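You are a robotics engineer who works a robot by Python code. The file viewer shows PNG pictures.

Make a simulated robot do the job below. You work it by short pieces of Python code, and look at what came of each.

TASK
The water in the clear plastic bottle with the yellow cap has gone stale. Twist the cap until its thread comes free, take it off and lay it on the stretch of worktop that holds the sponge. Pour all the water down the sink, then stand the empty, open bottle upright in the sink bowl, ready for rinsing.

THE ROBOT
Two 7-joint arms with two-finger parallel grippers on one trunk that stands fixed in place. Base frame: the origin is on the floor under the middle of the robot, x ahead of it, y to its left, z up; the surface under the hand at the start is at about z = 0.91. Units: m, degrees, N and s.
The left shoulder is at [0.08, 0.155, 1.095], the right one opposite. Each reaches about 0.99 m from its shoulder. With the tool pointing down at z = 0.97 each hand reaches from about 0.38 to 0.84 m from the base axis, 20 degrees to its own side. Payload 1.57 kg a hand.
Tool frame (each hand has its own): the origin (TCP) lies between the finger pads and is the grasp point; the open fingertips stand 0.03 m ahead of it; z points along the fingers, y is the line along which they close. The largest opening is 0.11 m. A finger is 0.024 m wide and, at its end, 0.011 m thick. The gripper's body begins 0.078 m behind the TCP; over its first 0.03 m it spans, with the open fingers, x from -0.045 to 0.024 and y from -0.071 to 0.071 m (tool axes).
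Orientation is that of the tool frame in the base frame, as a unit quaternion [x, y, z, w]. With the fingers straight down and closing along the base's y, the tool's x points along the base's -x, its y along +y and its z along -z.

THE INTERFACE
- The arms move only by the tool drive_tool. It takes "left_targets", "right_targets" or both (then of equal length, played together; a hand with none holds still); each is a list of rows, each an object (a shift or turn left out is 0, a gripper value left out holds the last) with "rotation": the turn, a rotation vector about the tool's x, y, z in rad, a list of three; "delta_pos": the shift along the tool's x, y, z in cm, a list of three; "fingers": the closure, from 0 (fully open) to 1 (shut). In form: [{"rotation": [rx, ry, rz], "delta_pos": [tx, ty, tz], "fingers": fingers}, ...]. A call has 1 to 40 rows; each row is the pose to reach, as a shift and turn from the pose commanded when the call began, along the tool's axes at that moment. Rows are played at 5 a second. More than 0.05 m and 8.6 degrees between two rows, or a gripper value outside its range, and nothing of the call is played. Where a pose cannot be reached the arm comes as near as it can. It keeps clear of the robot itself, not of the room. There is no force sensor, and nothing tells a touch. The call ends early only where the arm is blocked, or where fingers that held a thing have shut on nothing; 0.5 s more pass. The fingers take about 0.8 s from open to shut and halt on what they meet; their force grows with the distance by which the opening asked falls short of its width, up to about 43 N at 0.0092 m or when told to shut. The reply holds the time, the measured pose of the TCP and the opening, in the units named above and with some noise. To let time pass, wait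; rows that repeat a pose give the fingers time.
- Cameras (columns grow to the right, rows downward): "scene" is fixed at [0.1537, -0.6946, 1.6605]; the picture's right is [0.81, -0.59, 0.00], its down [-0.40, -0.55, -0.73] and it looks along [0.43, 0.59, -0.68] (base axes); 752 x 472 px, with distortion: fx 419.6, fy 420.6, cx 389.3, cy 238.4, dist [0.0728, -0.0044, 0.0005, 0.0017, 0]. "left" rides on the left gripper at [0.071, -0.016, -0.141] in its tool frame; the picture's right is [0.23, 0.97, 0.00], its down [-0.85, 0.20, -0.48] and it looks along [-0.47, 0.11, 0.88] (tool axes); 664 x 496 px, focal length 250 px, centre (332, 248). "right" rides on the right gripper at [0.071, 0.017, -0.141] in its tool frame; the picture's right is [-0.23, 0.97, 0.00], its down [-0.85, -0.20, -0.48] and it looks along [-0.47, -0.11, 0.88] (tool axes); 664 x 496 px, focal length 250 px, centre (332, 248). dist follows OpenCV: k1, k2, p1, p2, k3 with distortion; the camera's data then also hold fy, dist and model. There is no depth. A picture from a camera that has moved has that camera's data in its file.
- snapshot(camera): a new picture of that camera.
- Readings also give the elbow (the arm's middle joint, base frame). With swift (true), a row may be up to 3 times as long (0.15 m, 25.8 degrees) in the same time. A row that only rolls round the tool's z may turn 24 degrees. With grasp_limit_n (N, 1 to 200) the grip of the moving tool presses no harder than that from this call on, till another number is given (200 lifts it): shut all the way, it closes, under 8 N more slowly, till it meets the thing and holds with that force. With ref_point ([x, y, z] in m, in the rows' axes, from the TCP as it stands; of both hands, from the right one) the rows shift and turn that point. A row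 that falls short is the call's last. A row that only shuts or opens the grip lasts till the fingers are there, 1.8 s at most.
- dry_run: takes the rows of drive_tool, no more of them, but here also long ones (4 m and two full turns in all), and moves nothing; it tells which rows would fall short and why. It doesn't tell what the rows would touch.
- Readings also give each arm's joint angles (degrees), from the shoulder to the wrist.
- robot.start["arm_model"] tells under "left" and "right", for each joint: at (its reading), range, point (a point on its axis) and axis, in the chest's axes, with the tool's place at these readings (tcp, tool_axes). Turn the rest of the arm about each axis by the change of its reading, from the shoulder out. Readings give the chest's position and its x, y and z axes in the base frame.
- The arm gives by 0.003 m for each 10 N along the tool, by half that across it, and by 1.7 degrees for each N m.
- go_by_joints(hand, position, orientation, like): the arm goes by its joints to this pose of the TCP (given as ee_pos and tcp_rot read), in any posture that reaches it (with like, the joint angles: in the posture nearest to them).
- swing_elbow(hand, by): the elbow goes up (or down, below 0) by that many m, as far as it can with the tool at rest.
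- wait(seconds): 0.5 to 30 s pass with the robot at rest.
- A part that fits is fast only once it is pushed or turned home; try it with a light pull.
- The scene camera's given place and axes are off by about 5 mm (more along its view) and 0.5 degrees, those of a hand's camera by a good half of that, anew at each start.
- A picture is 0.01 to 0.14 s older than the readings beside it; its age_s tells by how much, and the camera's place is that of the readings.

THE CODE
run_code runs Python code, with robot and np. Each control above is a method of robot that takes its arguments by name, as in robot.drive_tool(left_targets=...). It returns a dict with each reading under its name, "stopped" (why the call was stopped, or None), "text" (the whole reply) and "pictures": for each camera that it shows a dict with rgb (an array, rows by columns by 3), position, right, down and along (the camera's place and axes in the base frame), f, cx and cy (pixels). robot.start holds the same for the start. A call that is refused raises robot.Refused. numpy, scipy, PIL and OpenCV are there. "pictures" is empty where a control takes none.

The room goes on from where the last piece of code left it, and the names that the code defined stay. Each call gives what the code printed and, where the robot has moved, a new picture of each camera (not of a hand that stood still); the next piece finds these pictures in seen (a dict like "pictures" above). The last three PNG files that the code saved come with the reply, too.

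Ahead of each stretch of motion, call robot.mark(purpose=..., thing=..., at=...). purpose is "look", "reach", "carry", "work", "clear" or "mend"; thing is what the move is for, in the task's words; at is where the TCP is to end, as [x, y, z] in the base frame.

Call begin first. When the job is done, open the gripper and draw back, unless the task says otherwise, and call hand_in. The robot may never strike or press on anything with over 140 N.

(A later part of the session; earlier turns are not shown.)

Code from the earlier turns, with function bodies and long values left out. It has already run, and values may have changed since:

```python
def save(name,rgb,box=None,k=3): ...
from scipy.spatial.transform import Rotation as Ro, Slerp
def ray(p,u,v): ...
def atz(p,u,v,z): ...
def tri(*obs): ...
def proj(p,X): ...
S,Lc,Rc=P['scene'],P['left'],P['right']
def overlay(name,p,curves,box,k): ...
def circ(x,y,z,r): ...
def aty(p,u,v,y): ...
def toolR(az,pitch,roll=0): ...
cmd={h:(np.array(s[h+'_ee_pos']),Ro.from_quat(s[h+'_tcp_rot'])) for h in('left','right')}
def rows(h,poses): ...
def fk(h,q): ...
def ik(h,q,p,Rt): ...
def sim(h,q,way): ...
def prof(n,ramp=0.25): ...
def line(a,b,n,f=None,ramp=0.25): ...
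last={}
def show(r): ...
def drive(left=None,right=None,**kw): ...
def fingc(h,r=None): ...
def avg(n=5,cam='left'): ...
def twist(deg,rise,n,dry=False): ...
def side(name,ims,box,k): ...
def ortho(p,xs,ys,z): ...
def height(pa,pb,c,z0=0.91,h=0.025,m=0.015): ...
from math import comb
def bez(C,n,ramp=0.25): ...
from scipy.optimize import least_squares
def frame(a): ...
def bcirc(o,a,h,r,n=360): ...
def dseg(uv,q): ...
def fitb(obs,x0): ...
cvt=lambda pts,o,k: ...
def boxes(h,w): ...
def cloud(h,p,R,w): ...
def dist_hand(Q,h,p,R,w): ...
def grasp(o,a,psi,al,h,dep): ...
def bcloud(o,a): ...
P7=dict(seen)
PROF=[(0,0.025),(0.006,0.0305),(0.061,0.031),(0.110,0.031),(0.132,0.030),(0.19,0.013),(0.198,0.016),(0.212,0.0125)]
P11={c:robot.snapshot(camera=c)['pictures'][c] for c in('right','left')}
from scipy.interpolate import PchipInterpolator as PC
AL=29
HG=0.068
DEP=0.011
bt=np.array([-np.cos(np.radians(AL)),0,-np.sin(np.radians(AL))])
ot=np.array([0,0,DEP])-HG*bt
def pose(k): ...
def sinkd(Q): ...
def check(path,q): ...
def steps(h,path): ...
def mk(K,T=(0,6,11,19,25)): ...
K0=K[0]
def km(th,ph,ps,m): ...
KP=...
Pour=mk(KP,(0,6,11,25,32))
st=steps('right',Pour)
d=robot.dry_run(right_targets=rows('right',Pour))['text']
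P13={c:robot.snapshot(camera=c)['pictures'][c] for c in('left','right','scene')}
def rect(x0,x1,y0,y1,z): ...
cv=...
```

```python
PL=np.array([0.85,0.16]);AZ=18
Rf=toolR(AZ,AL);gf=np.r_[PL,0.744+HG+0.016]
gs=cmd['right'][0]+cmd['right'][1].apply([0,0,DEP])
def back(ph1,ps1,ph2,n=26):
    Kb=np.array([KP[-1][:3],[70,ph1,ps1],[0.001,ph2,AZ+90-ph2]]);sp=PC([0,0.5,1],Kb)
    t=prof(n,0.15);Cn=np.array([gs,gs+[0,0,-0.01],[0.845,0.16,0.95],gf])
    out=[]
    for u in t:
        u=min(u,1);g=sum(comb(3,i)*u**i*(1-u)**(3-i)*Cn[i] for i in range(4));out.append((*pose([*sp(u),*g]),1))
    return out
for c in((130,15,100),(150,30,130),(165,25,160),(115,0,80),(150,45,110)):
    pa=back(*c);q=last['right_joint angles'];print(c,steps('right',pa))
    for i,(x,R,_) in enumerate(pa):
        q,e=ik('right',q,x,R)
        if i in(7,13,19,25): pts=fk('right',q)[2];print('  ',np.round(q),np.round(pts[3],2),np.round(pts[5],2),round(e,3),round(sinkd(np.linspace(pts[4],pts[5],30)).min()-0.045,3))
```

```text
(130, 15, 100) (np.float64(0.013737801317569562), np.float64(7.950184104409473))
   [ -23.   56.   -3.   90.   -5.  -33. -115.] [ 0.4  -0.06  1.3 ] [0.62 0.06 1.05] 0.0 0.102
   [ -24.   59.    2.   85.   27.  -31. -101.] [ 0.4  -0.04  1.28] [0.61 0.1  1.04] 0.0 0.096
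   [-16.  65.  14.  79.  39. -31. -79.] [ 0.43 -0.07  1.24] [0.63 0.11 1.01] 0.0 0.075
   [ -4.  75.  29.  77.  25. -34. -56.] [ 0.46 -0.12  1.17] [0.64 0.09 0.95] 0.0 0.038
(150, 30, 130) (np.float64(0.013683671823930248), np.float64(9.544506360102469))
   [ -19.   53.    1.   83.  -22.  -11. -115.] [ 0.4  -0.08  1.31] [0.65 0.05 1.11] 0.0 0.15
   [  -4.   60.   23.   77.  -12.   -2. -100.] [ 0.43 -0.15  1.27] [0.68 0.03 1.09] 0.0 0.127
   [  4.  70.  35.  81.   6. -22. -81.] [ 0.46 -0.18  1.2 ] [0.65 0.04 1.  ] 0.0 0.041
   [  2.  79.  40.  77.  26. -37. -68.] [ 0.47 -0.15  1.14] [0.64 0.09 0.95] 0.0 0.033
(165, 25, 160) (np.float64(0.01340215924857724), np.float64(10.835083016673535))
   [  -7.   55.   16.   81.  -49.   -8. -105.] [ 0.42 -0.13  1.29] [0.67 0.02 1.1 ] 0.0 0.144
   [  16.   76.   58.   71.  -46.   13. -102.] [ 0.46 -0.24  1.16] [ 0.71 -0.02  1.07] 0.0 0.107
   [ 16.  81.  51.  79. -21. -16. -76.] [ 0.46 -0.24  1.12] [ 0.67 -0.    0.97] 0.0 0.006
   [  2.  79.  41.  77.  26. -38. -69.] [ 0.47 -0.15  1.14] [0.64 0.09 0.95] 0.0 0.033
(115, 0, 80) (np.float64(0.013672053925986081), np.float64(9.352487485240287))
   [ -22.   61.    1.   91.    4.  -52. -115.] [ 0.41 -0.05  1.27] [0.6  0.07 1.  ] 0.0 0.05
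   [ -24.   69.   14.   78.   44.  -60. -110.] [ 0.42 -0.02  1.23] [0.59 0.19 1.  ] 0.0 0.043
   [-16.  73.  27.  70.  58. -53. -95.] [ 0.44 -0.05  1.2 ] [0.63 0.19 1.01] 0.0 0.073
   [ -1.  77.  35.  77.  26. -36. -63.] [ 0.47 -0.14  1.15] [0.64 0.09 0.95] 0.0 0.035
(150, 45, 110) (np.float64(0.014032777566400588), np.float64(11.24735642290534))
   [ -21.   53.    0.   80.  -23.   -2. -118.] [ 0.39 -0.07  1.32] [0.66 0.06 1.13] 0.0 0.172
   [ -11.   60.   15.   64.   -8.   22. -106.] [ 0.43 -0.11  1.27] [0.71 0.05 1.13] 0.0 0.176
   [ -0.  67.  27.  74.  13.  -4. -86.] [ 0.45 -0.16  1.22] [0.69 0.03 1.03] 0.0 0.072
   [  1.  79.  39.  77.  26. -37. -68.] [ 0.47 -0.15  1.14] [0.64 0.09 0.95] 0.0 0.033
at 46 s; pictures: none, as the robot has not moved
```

```python
for PL,AZ in(((0.85,0.16),18),((0.858,0.17),20),((0.858,0.195),27),((0.86,0.21),33)):
    gf=np.r_[PL,0.744+HG]
    pa=back(130,17,100);q=last['right_joint angles']
    for x,R,_ in pa: q,e=ik('right',q,x,R)
    pts=fk('right',q)[2];print(PL,AZ,np.round(q),np.round(pts[3],2),np.round(pts[5],3),round(sinkd(np.linspace(pts[4],pts[5],30)).min()-0.045,3),round(sinkd(cloud('right',x,R,0.085)).min(),3))
PL,AZ=np.array([0.857,0.185]),24
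gf=np.r_[PL,0.744+HG+0.018];Back=back(130,17,100)
check(Back,last['right_joint angles']);print(steps('right',Back),robot.dry_run(right_targets=rows('right',Back))['text'])
pts=fk('right',last['right_joint angles'])[2];ax=pts[5]-pts[4];Ln=np.linalg.norm(ax)
overlay('a.png',P13['scene'],[(bcirc(pts[4],ax,Ln-h,0.045),(255,0,0)) for h in(0,0.05,0.1,0.15)],(290,100,440,220),7)
```

```text
(0.85, 0.16) 18 [ -5.  77.  28.  76.  23. -34. -55.] [ 0.47 -0.12  1.16] [0.639 0.091 0.935] 0.028 0.014
(0.858, 0.17) 20 [ -4.  78.  30.  73.  23. -31. -57.] [ 0.47 -0.12  1.15] [0.649 0.094 0.935] 0.029 0.023
(0.858, 0.195) 27 [ -2.  81.  36.  70.  20. -26. -65.] [ 0.47 -0.13  1.13] [0.66  0.094 0.935] 0.025 0.019
(0.86, 0.21) 33 [  0.  83.  39.  66.  18. -19. -70.] [ 0.47 -0.13  1.11] [0.674 0.089 0.935] 0.019 0.013
tilt 131 mouth [0.724 0.156 0.891] sink: b 0.082 h 0.053 fa 0.081 tap: b 0.066 h 0.094 L 0.23 [ -26.   57.  -14.   90.  -24.  -44. -136.] [ 0.4  -0.04  1.3 ] 0.0
tilt 129 mouth [0.72  0.161 0.894] sink: b 0.081 h 0.054 fa 0.084 tap: b 0.065 h 0.091 L 0.22 [ -26.   57.  -13.   90.  -24.  -43. -134.] [ 0.4  -0.04  1.3 ] 0.0
tilt 126 mouth [0.715 0.168 0.9  ] sink: b 0.079 h 0.055 fa 0.090 tap: b 0.064 h 0.088 L 0.22 [ -26.   56.  -12.   90.  -23.  -40. -132.] [ 0.4  -0.05  1.3 ] 0.0
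tilt 121 mouth [0.71  0.179 0.909] sink: b 0.074 h 0.057 fa 0.095 tap: b 0.063 h 0.085 L 0.22 [ -25.   56.  -10.   90.  -21.  -37. -128.] [ 0.4  -0.05  1.3 ] 0.0
tilt 116 mouth [0.706 0.193 0.919] sink: b 0.068 h 0.060 fa 0.099 tap: b 0.062 h 0.084 L 0.22 [ -24.   55.   -8.   90.  -18.  -35. -124.] [ 0.4  -0.05  1.31] 0.0
tilt 110 mouth [0.705 0.206 0.929] sink: b 0.062 h 0.064 fa 0.101 tap: b 0.063 h 0.083 L 0.21 [ -24.   55.   -6.   90.  -14.  -33. -121.] [ 0.4  -0.05  1.31] 0.0
tilt 105 mouth [0.706 0.219 0.94 ] sink: b 0.054 h 0.065 fa 0.103 tap: b 0.064 h 0.081 L 0.21 [ -23.   55.   -5.   90.  -10.  -33. -118.] [ 0.4  -0.06  1.3 ] 0.0
tilt  99 mouth [0.71  0.231 0.95 ] sink: b 0.047 h 0.064 fa 0.103 tap: b 0.065 h 0.078 L 0.20 [ -23.   56.   -4.   89.   -5.  -32. -115.] [ 0.4  -0.05  1.3 ] 0.0
tilt  93 mouth [0.716 0.243 0.961] sink: b 0.041 h 0.065 fa 0.104 tap: b 0.066 h 0.076 L 0.19 [ -23.   56.   -3.   89.    1.  -32. -112.] [ 0.4  -0.05  1.3 ] 0.0
tilt  88 mouth [0.723 0.252 0.971] sink: b 0.035 h 0.070 fa 0.103 tap: b 0.068 h 0.076 L 0.18 [ -24.   56.   -2.   89.    6.  -32. -110.] [ 0.4  -0.05  1.3 ] 0.0
tilt  82 mouth [0.732 0.259 0.981] sink: b 0.031 h 0.069 fa 0.102 tap: b 0.071 h 0.078 L 0.18 [ -24.   57.   -2.   88.   12.  -31. -108.] [ 0.4  -0.04  1.3 ] 0.0
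tilt  76 mouth [0.742 0.265 0.99 ] sink: b 0.027 h 0.058 fa 0.102 tap: b 0.074 h 0.082 L 0.17 [ -25.   58.   -1.   87.   18.  -30. -106.] [ 0.4  -0.04  1.29] 0.0
tilt  70 mouth [0.753 0.268 0.999] sink: b 0.024 h 0.050 fa 0.104 tap: b 0.078 h 0.087 L 0.17 [ -25.   58.   -1.   85.   23.  -29. -104.] [ 0.4  -0.04  1.29] 0.0
tilt  64 mouth [0.764 0.269 1.006] sink: b 0.023 h 0.046 fa 0.106 tap: b 0.082 h 0.087 L 0.17 [ -25.   59.   -0.   84.   28.  -27. -102.] [ 0.4  -0.03  1.29] 0.0
tilt  58 mouth [0.776 0.268 1.012] sink: b 0.024 h 0.045 fa 0.107 tap: b 0.082 h 0.084 L 0.16 [ -25.   59.    0.   83.   33.  -25. -100.] [ 0.4  -0.03  1.28] 0.0
tilt  52 mouth [0.788 0.265 1.017] sink: b 0.026 h 0.048 fa 0.107 tap: b 0.077 h 0.082 L 0.16 [-24.  60.   2.  81.  37. -24. -98.] [ 0.41 -0.04  1.28] 0.0
tilt  46 mouth [0.799 0.26  1.019] sink: b 0.028 h 0.042 fa 0.106 tap: b 0.075 h 0.080 L 0.15 [-23.  61.   3.  80.  40. -23. -95.] [ 0.41 -0.04  1.27] 0.0
tilt  39 mouth [0.81  0.253 1.02 ] sink: b 0.030 h 0.038 fa 0.103 tap: b 0.076 h 0.081 L 0.16 [-21.  62.   6.  79.  41. -23. -91.] [ 0.42 -0.04  1.26] 0.0
tilt  33 mouth [0.82  0.245 1.019] sink: b 0.032 h 0.033 fa 0.098 tap: b 0.081 h 0.083 L 0.16 [-19.  64.   9.  78.  41. -23. -87.] [ 0.43 -0.05  1.25] 0.0
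tilt  27 mouth [0.83  0.235 1.016] sink: b 0.033 h 0.031 fa 0.091 tap: b 0.089 h 0.089 L 0.17 [-17.  65.  12.  77.  40. -24. -83.] [ 0.43 -0.06  1.24] 0.0
tilt  20 mouth [0.838 0.224 1.01 ] sink: b 0.034 h 0.030 fa 0.083 tap: b 0.088 h 0.096 L 0.18 [-14.  68.  17.  76.  38. -25. -78.] [ 0.44 -0.08  1.22] 0.0
tilt  14 mouth [0.846 0.212 1.001] sink: b 0.035 h 0.029 fa 0.075 tap: b 0.087 h 0.106 L 0.19 [-10.  70.  22.  75.  34. -26. -72.] [ 0.45 -0.09  1.21] 0.0
tilt   8 mouth [0.851 0.2   0.991] sink: b 0.032 h 0.028 fa 0.062 tap: b 0.087 h 0.115 L 0.20 [ -7.  73.  26.  74.  30. -27. -67.] [ 0.46 -0.1   1.19] 0.0
tilt   3 mouth [0.855 0.192 0.982] sink: b 0.024 h 0.028 fa 0.051 tap: b 0.088 h 0.120 L 0.21 [ -5.  75.  30.  73.  26. -28. -64.] [ 0.46 -0.11  1.17] 0.0
tilt   1 mouth [0.856 0.187 0.976] sink: b 0.019 h 0.027 fa 0.043 tap: b 0.088 h 0.123 L 0.22 [ -4.  77.  32.  73.  24. -28. -62.] [ 0.47 -0.12  1.16] 0.0
tilt   0 mouth [0.857 0.185 0.974] sink: b 0.017 h 0.027 fa 0.040 tap: b 0.088 h 0.124 L 0.22 [ -3.  77.  32.  73.  23. -28. -61.] [ 0.47 -0.12  1.15] 0.0
(np.float64(0.013879631126902199), np.float64(7.912521229475615)) every row is in reach
at 46 s; pictures: scene, a.png
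```

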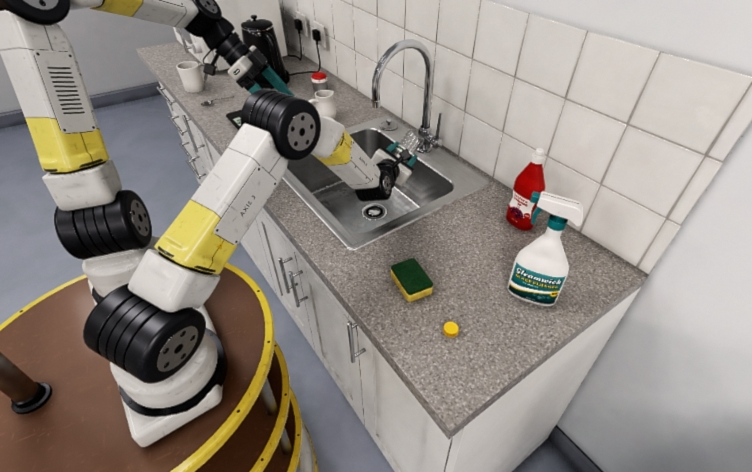

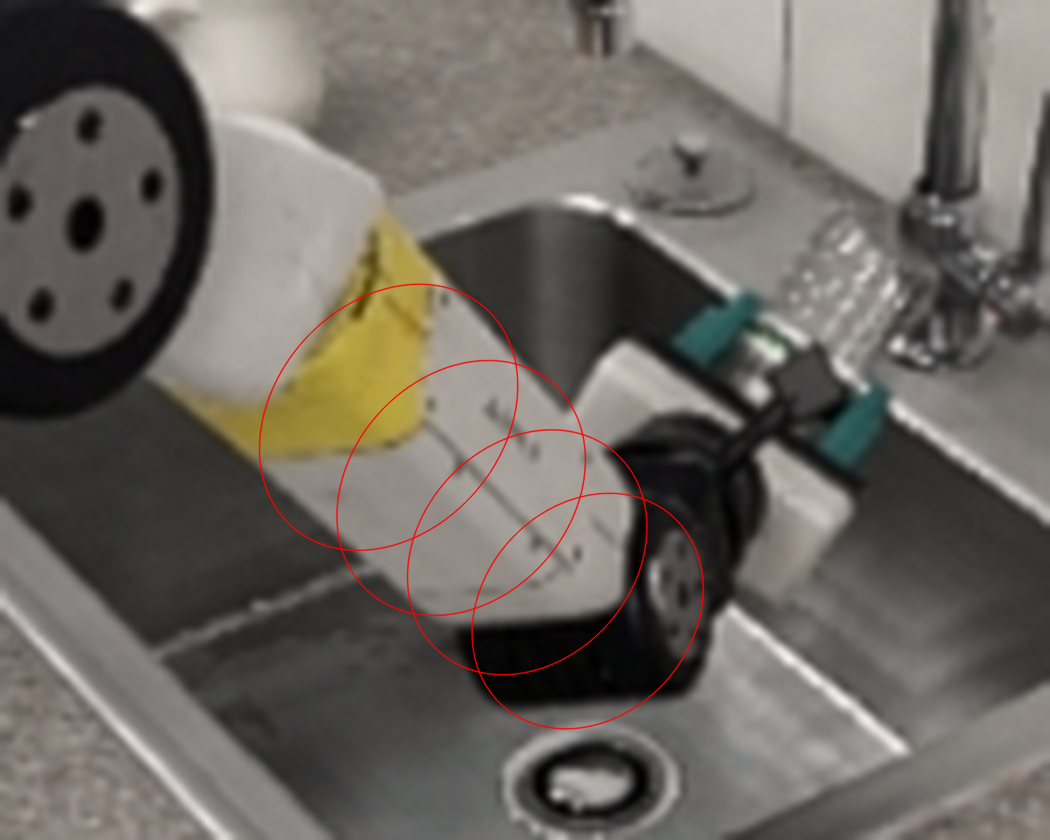

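```python
P14={c:robot.snapshot(camera=c)['pictures'][c] for c in('left','right','scene')}
prm=np.array(last['right_ee_pos']);Rrm=Ro.from_quat(last['right_tcp_rot'])
ob,ab=prm+Rrm.apply(ot),Rrm.apply(bt)
cv=[(bcirc(ob,ab,h,r_),(255,0,0)) for h,r_ in PROF]+[(c,(255,255,0)) for c,_ in fingc('right')]
overlay('a.png',P14['left'],cv,(290,155,390,280),9)
overlay('b.png',P14['right'],cv[:4]+cv[-2:],(250,100,420,310),5)
```

```text
at 46 s; pictures: a.png, b.png
```

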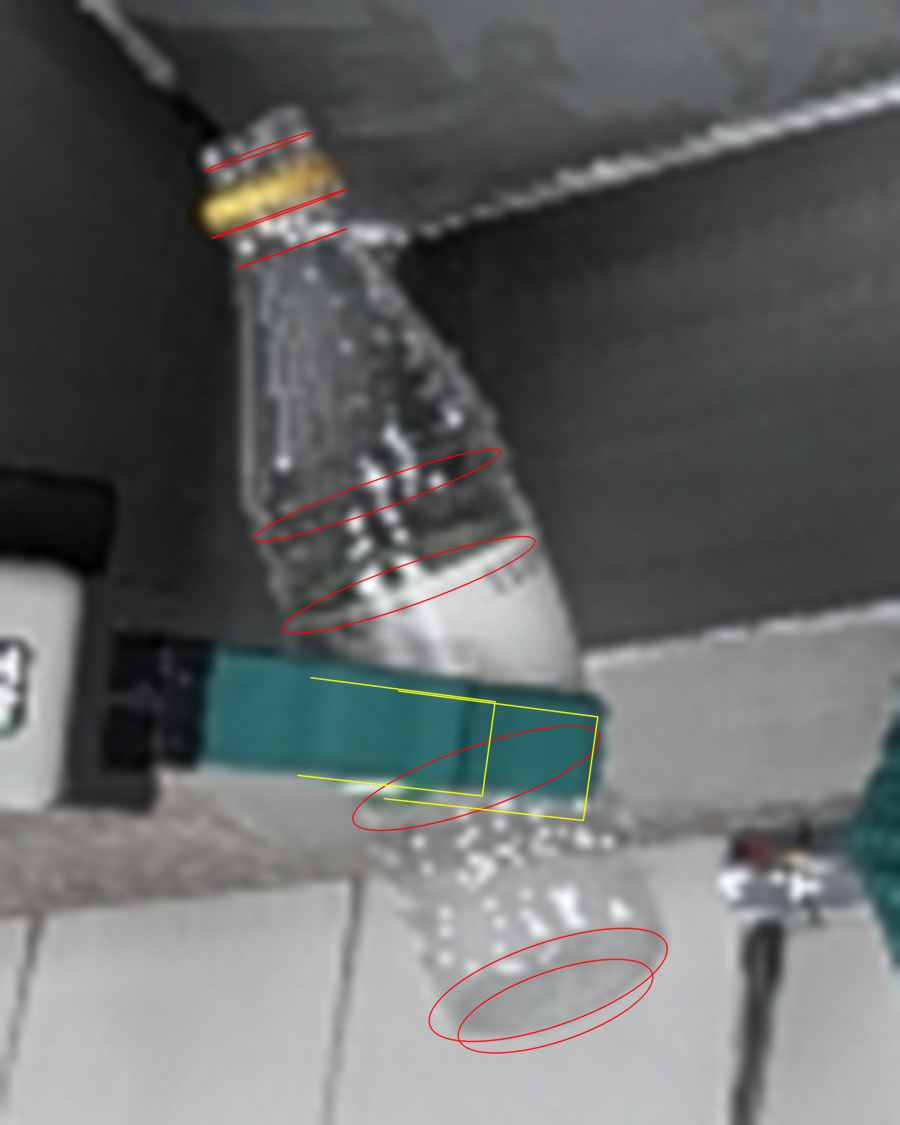

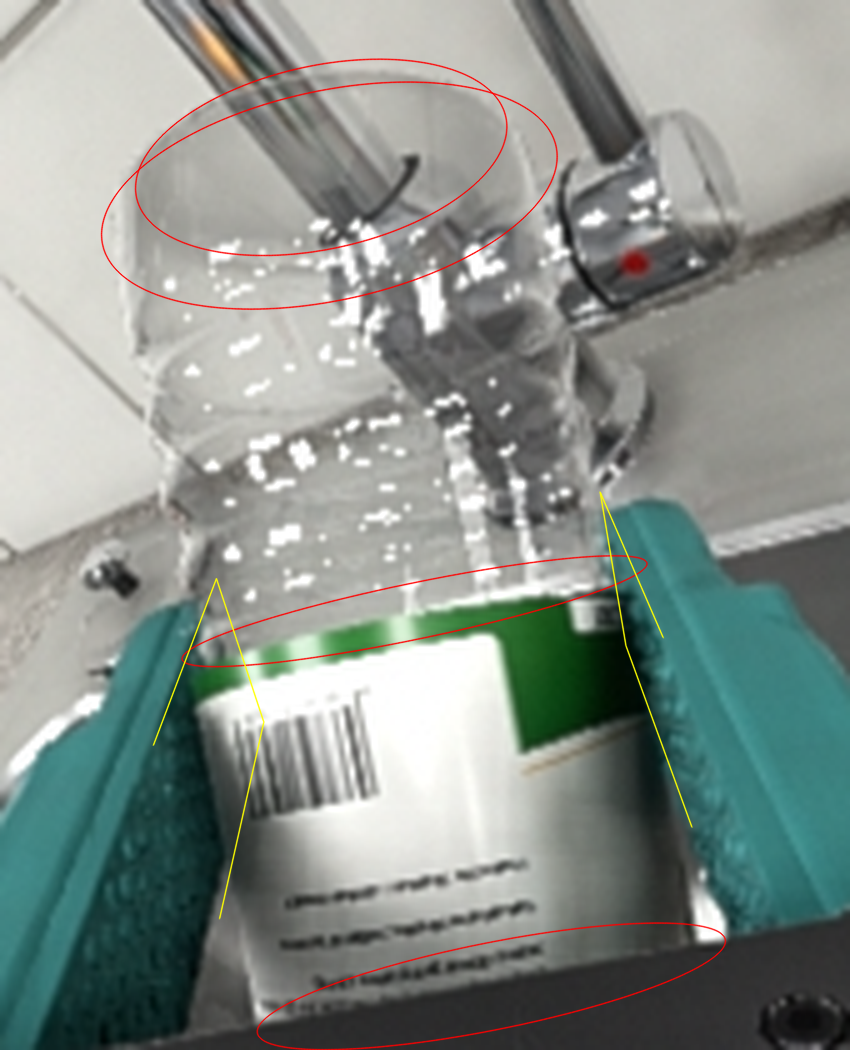

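```python
PL,AZ=np.array([0.855,0.18]),22
gf=np.r_[PL,0.744+HG+0.016];Back=back(130,17,100)
st=steps('right',Back);d=robot.dry_run(right_targets=rows('right',Back))['text'];print(st,d)
if st[1]<8.5 and d=='every row is in reach':
    robot.mark(purpose='carry',thing='empty, open bottle to stand upright in the sink bowl',at=(Back[-1][0]-[0,0,0.016]).tolist())
    r=drive(right=Back)
    P15={c:robot.snapshot(camera=c)['pictures'][c] for c in('left','right','scene')}
    prm=np.array(last['right_ee_pos']);Rrm=Ro.from_quat(last['right_tcp_rot'])
    ob,ab=prm+Rrm.apply(ot),Rrm.apply(bt);print(ob,ab)
    save('a.png',P15['left']['rgb'],(160,70,440,280),5)
    save('b.png',P15['right']['rgb'],None,2)
```

```text
(np.float64(0.013962484626154353), np.float64(7.89527391286753)) every row is in reach
t 51.5 stopped None
left [0.548, 0.341, 1.1612] err [-0.002   0.001   0.0012] rot err [-0.19  0.19 -0.1 ] w 0.0877 [68.7, 8.9, 38.8, 102.8, -152.3, -57.5, 92.1] [0.1361, 0.2915, 1.4612]
right [0.8452, 0.1746, 0.835] err [-0.0009 -0.0018  0.0017] rot err [-0.15 -0.22  0.38] w 0.0559 [-3.7, 75.9, 30.6, 75.4, 22.3, -30.7, -57.7] [0.4657, -0.1232, 1.1655]
[0.8544 0.1781 0.7617] [-0.0038  0.0027  1.    ]
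at 53 s; pictures: scene, right, a.png, b.png
```

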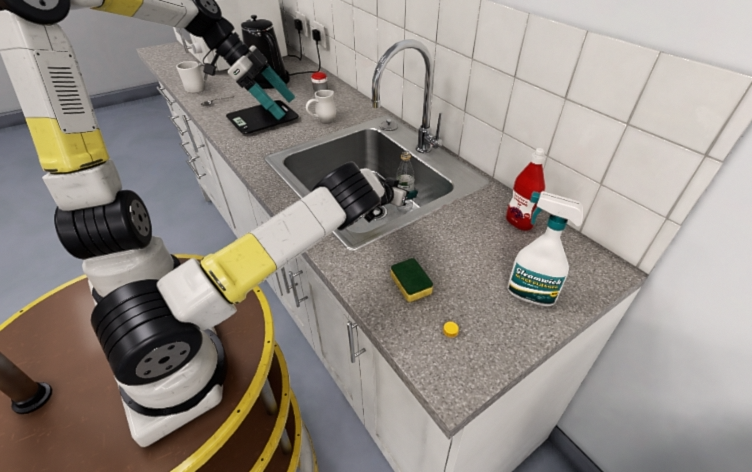

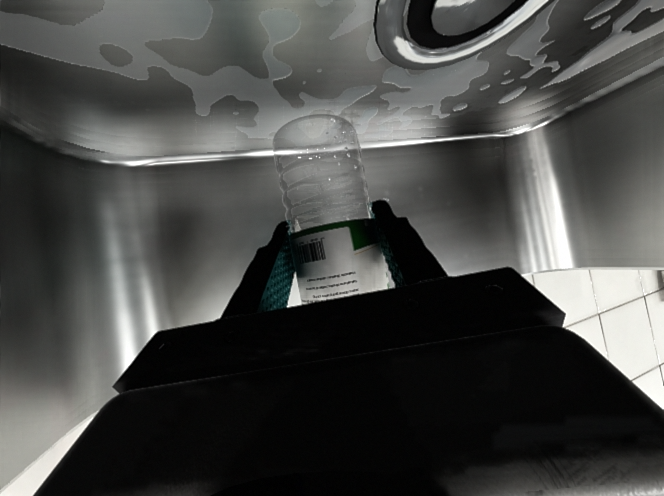

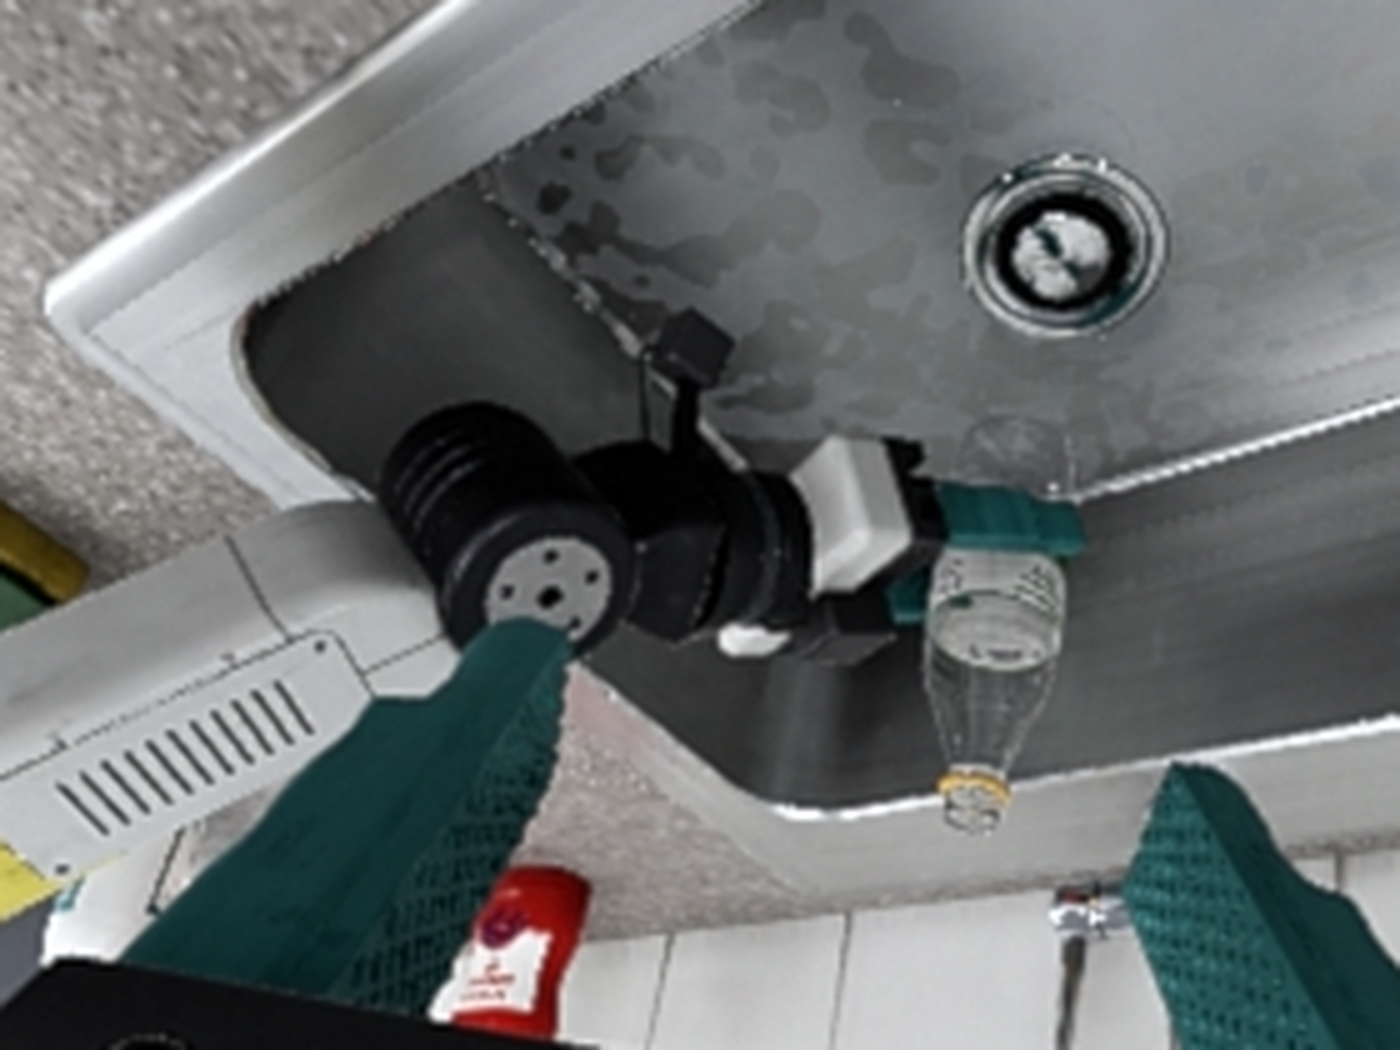

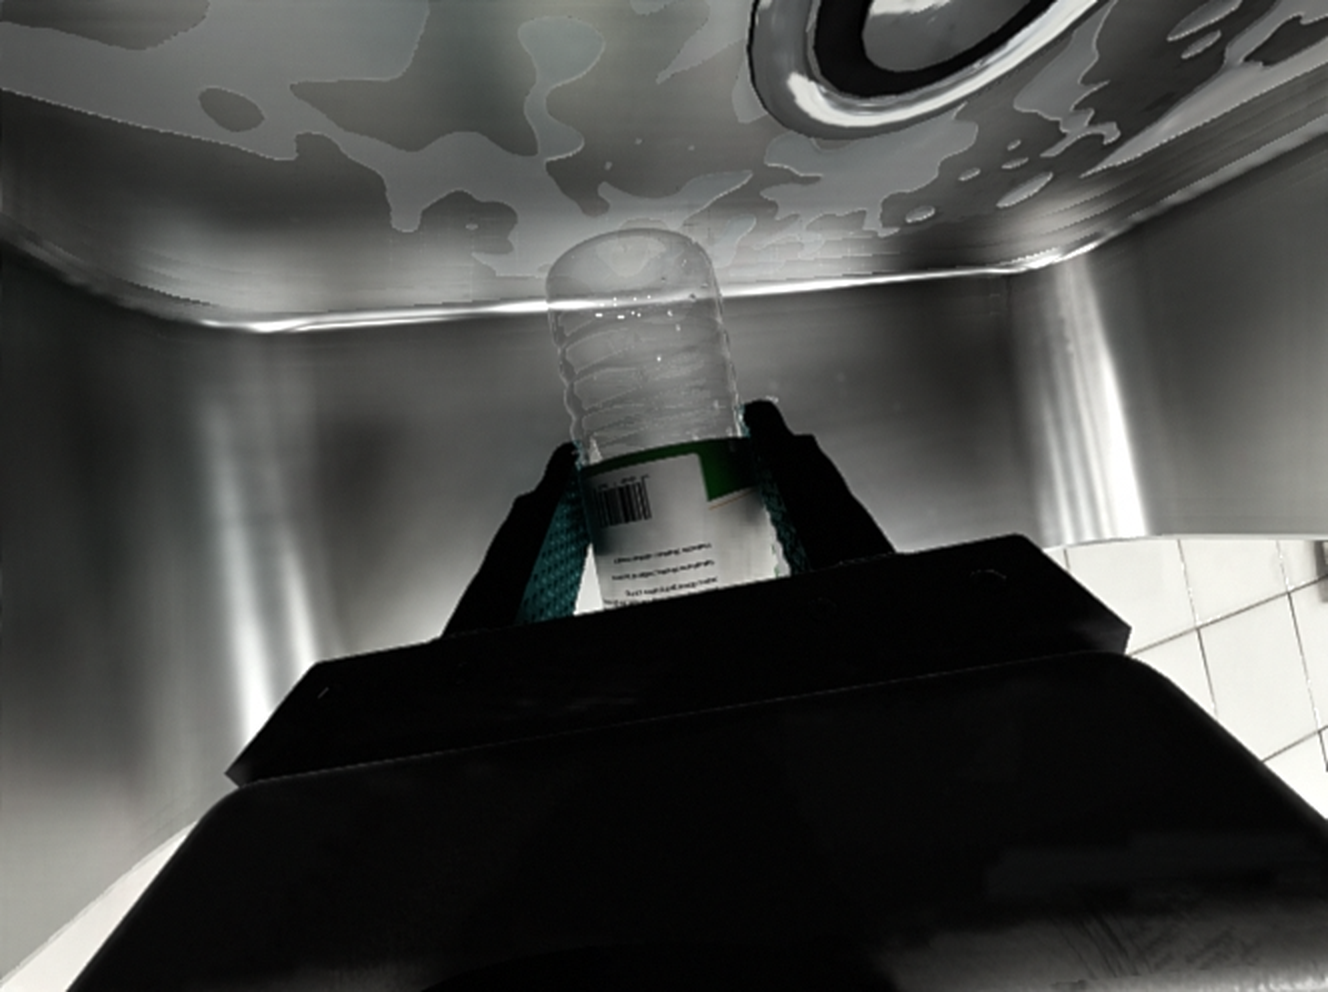

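```python
ringR=cvt([(752,5),(748,50),(757,95),(785,125),(840,140),(920,128),(1000,92),(1060,50),(1105,5)],(0,0),2)
ringL=cvt([(960,248),(1168,238),(1065,153),(1065,338),(990,183),(1140,303),(1138,178),(990,313)],(160,70),5)
ring7=cvt([(692,415),(775,361),(805,502),(712,375),(725,475)],(80,60),4)
def res(x):
    return [dseg(proj(p,circ(*x)),q) for p,pts in((P15['right'],ringR),(P15['left'],ringL),(P7['right'],ring7)) for q in pts]
f=least_squares(res,[0.7715,0.24,0.744,0.045]);print(f.x,np.round(f.fun,1))
def atx(p,u,v,x):
    o_,d=ray(p,u,v); return o_+d*(x-o_[0])/d[0]
print([atx(P15['right'],u/2,v/2,0.912) for u,v in((400,318),(520,307),(800,287))])
for z in(0.74,0.744,0.748): print(z,atz(P15['right'],115,55,z))
o_,d=ray(P15['right'],630/2,228/2);hd=np.linalg.norm(ob[:2]-o_[:2])-0.026
print('base front edge',o_+d*hd/np.linalg.norm(d[:2]),'cam',o_)
print('ring',tri((P15['left'],160+973/5,70+790/5),(P15['scene'],405.5,156.5)),ob+ab*0.199)
```

```text
[0.7683 0.2407 0.7442 0.0462] [0.7 0.1 0.5 1.5 0.7 1.5 2.4 1.4 2.2 0.2 1.6 0.2 0.7 0.4 1.9 0.7 0.2 2.2
 0.5 0.5 2.6 0.6]
[array([0.912 , 0.1006, 0.7452]), array([0.912 , 0.1485, 0.7443]), array([0.912 , 0.288 , 0.7447])]
0.74 [0.8142 0.0896 0.74  ]
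0.744 [0.8093 0.0913 0.744 ]
0.748 [0.8045 0.093  0.748 ]
base front edge [0.8276 0.1768 0.7607] cam [0.6926 0.1323 0.8401]
ring (array([0.8504, 0.1795, 0.9579]), [0.0015, 0.0015]) [0.8536 0.1786 0.9607]
at 53 s; pictures: none, as the robot has not moved
```

```python
pr,Rr=cmd['right'];dn=pr-[0,0,0.0172]
robot.mark(purpose='carry',thing='empty, open bottle to stand upright in the sink bowl',at=dn.tolist())
r=drive(right=line((pr,Rr),(dn,Rr),5,1,0.4))
P16={c:robot.snapshot(camera=c)['pictures'][c] for c in('left','right','scene')}
side('a.png',[P15['right']['rgb'],P16['right']['rgb']],(240,60,440,300),4)
```

```text
t 55.2 stopped None
left [0.548, 0.3411, 1.1612] err [-0.002   0.0011  0.0012] rot err [-0.19  0.19 -0.1 ] w 0.0877 [68.7, 8.9, 38.8, 102.8, -152.3, -57.5, 92.1] [0.1361, 0.2915, 1.4612]
right [0.845, 0.175, 0.8175] err [-0.0011 -0.0014  0.0014] rot err [-0.32 -0.19  0.4 ] w 0.0559 [-3.6, 78.0, 30.6, 74.2, 20.3, -31.1, -56.9] [0.4662, -0.121, 1.1516]
at 56 s; pictures: scene, right, a.png
```

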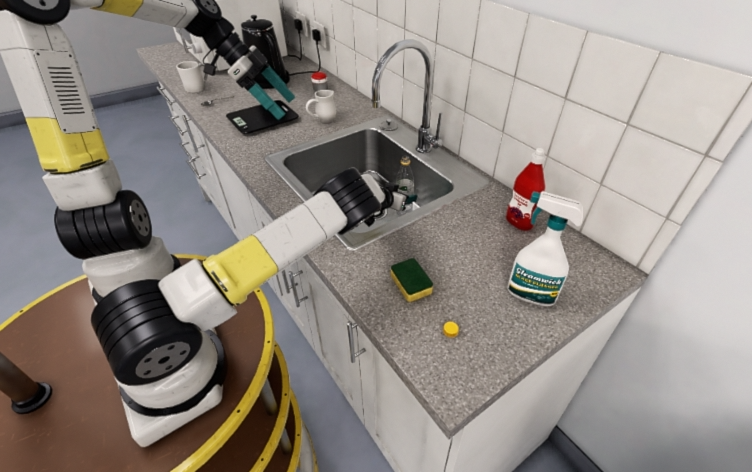

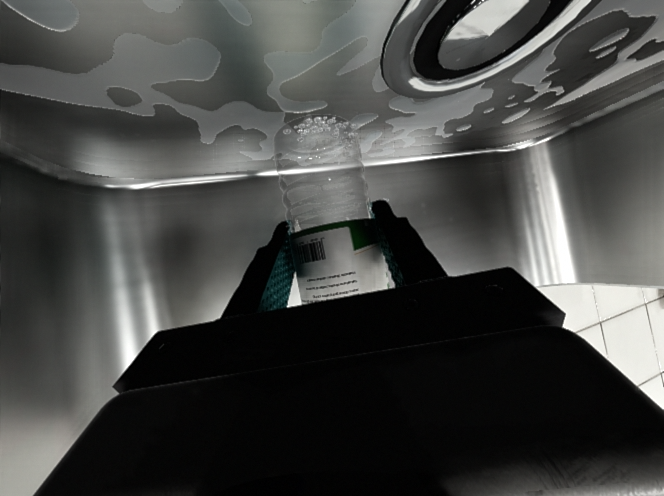

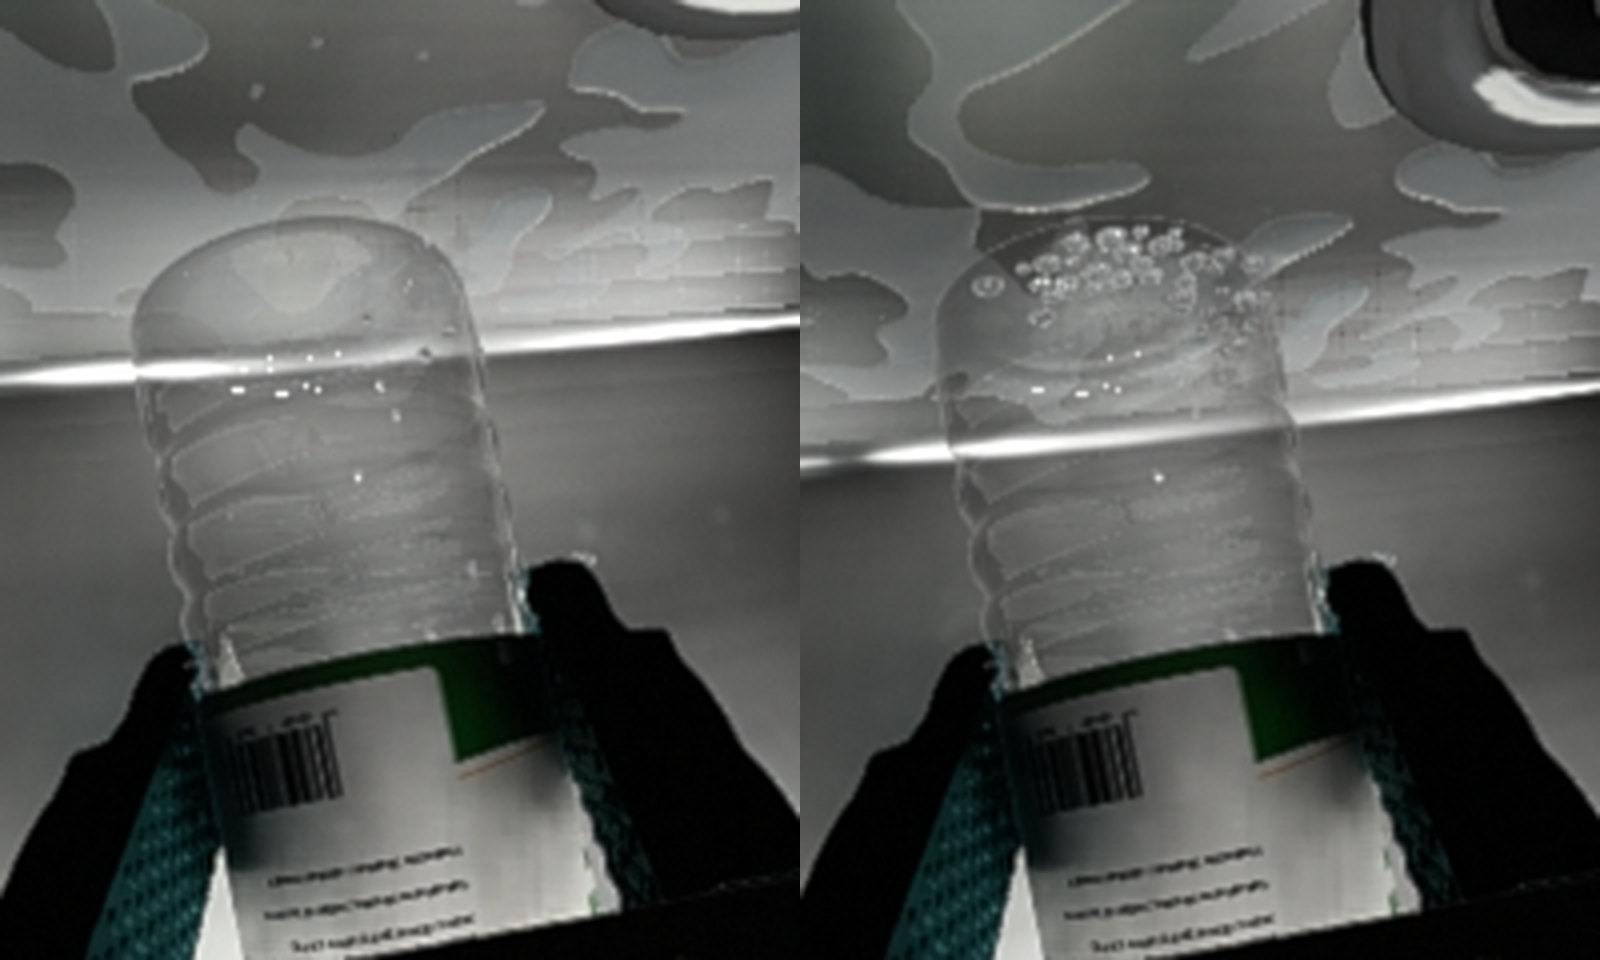

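```python
A15,A16=P15['right'],P16['right']
print(A15['position'],A16['position'],A15['along'],A16['along'])
for (u,v),(U,V) in(((543,103),(552,218)),((285,48),(348,178)),((682,115),(700,213)),((135,80),(178,205)),((548,197),(560,290))):
    print(tri((A15,240+u/4,60+v/4),(A16,240+U/4,60+V/4)))
print(tri((A15,115.5,55),(A16,123,97.5)))
prm=np.array(last['right_ee_pos']);Rrm=Ro.from_quat(last['right_tcp_rot']);ob=prm+Rrm.apply(ot)
o_,d=ray(A16,630/2,228/2);hd=np.linalg.norm(ob[:2]-o_[:2])-0.026
print('base front edge',o_+d*hd/np.linalg.norm(d[:2]),ob)
P17=robot.snapshot(camera='right')['pictures']['right']
side('a.png',[A16['rgb'],P17['rgb']],(260,90,390,190),6)
```

```text
[0.6926 0.1323 0.8401] [0.694  0.1307 0.8225] [ 0.9605  0.2777 -0.016 ] [ 0.9608  0.2767 -0.0167]
(array([0.8229, 0.2137, 0.7478]), [0.0021, 0.0021])
(array([0.8005, 0.1711, 0.7561]), [0.0011, 0.0011])
(array([0.8402, 0.2527, 0.7378]), [0.0013, 0.0013])
(array([0.8194, 0.1558, 0.7467]), [0.0002, 0.0002])
(array([0.8552, 0.2321, 0.7428]), [0.0017, 0.0017])
(array([0.7998, 0.0941, 0.7516]), [0.0006, 0.0006])
base front edge [0.828  0.1747 0.7435] [0.8541 0.1783 0.7442]
at 56 s; pictures: a.png
```

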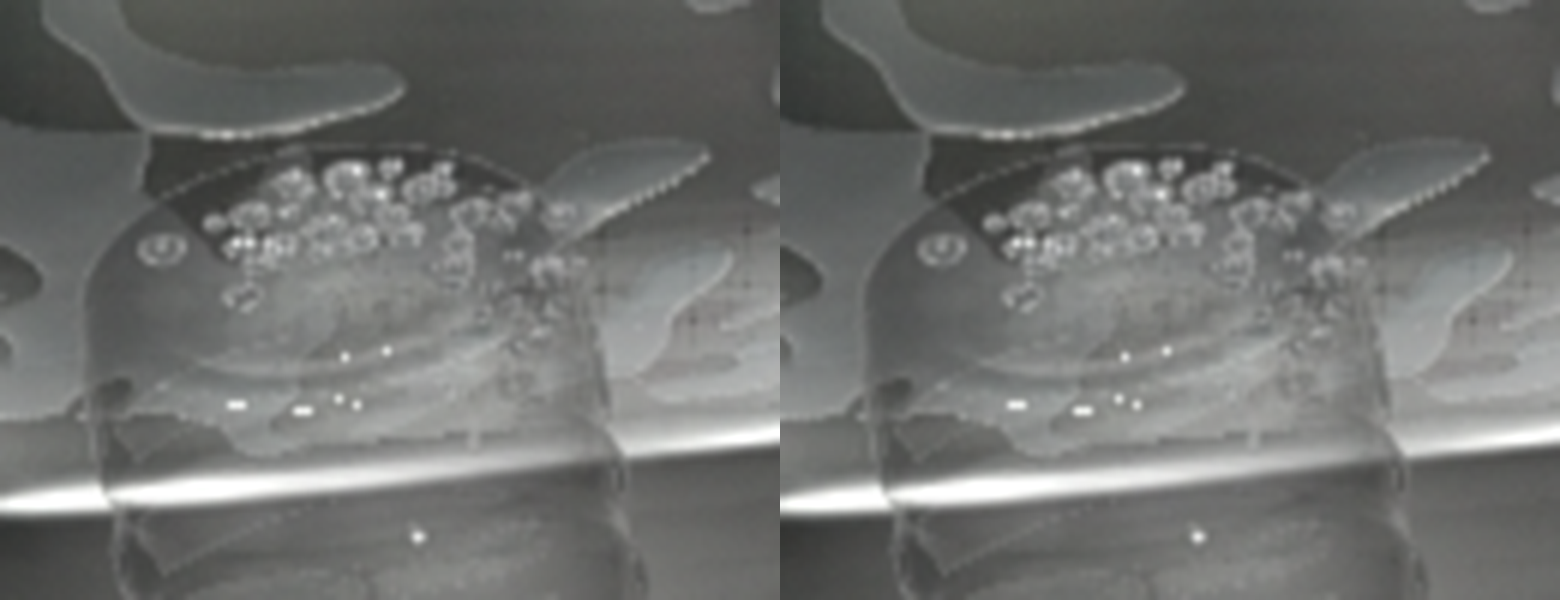

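```python
pr,Rr=cmd['right'];dn=pr-[0,0,0.0012]
robot.mark(purpose='clear',thing='empty, open bottle standing in the sink bowl',at=dn.tolist())
r=drive(right=[(dn,Rr,f) for f in(0.56,0.48,0.43,0.37,0.3,0.22)])
P18={c:robot.snapshot(camera=c)['pictures'][c] for c in('left','right','scene')}
side('a.png',[P16['right']['rgb'],P18['right']['rgb']],(240,60,440,300),4)
side('b.png',[P16['left']['rgb'],P18['left']['rgb']],(310,130,410,260),7)
```

```text
t 57.5 stopped None
left [0.5479, 0.3411, 1.1612] err [-0.0021  0.0011  0.0012] rot err [-0.19  0.19 -0.1 ] w 0.0877 [68.7, 8.9, 38.8, 102.8, -152.3, -57.5, 92.2] [0.1361, 0.2915, 1.4612]
right [0.844, 0.1764, 0.8148] err [-0.0021  0.     -0.0001] rot err [-0.04 -0.4   0.01] w 0.0861 [-3.7, 78.2, 30.6, 74.1, 20.3, -31.4, -56.6] [0.4691, -0.12, 1.1473]
at 58 s; pictures: scene, right, a.png, b.png
```

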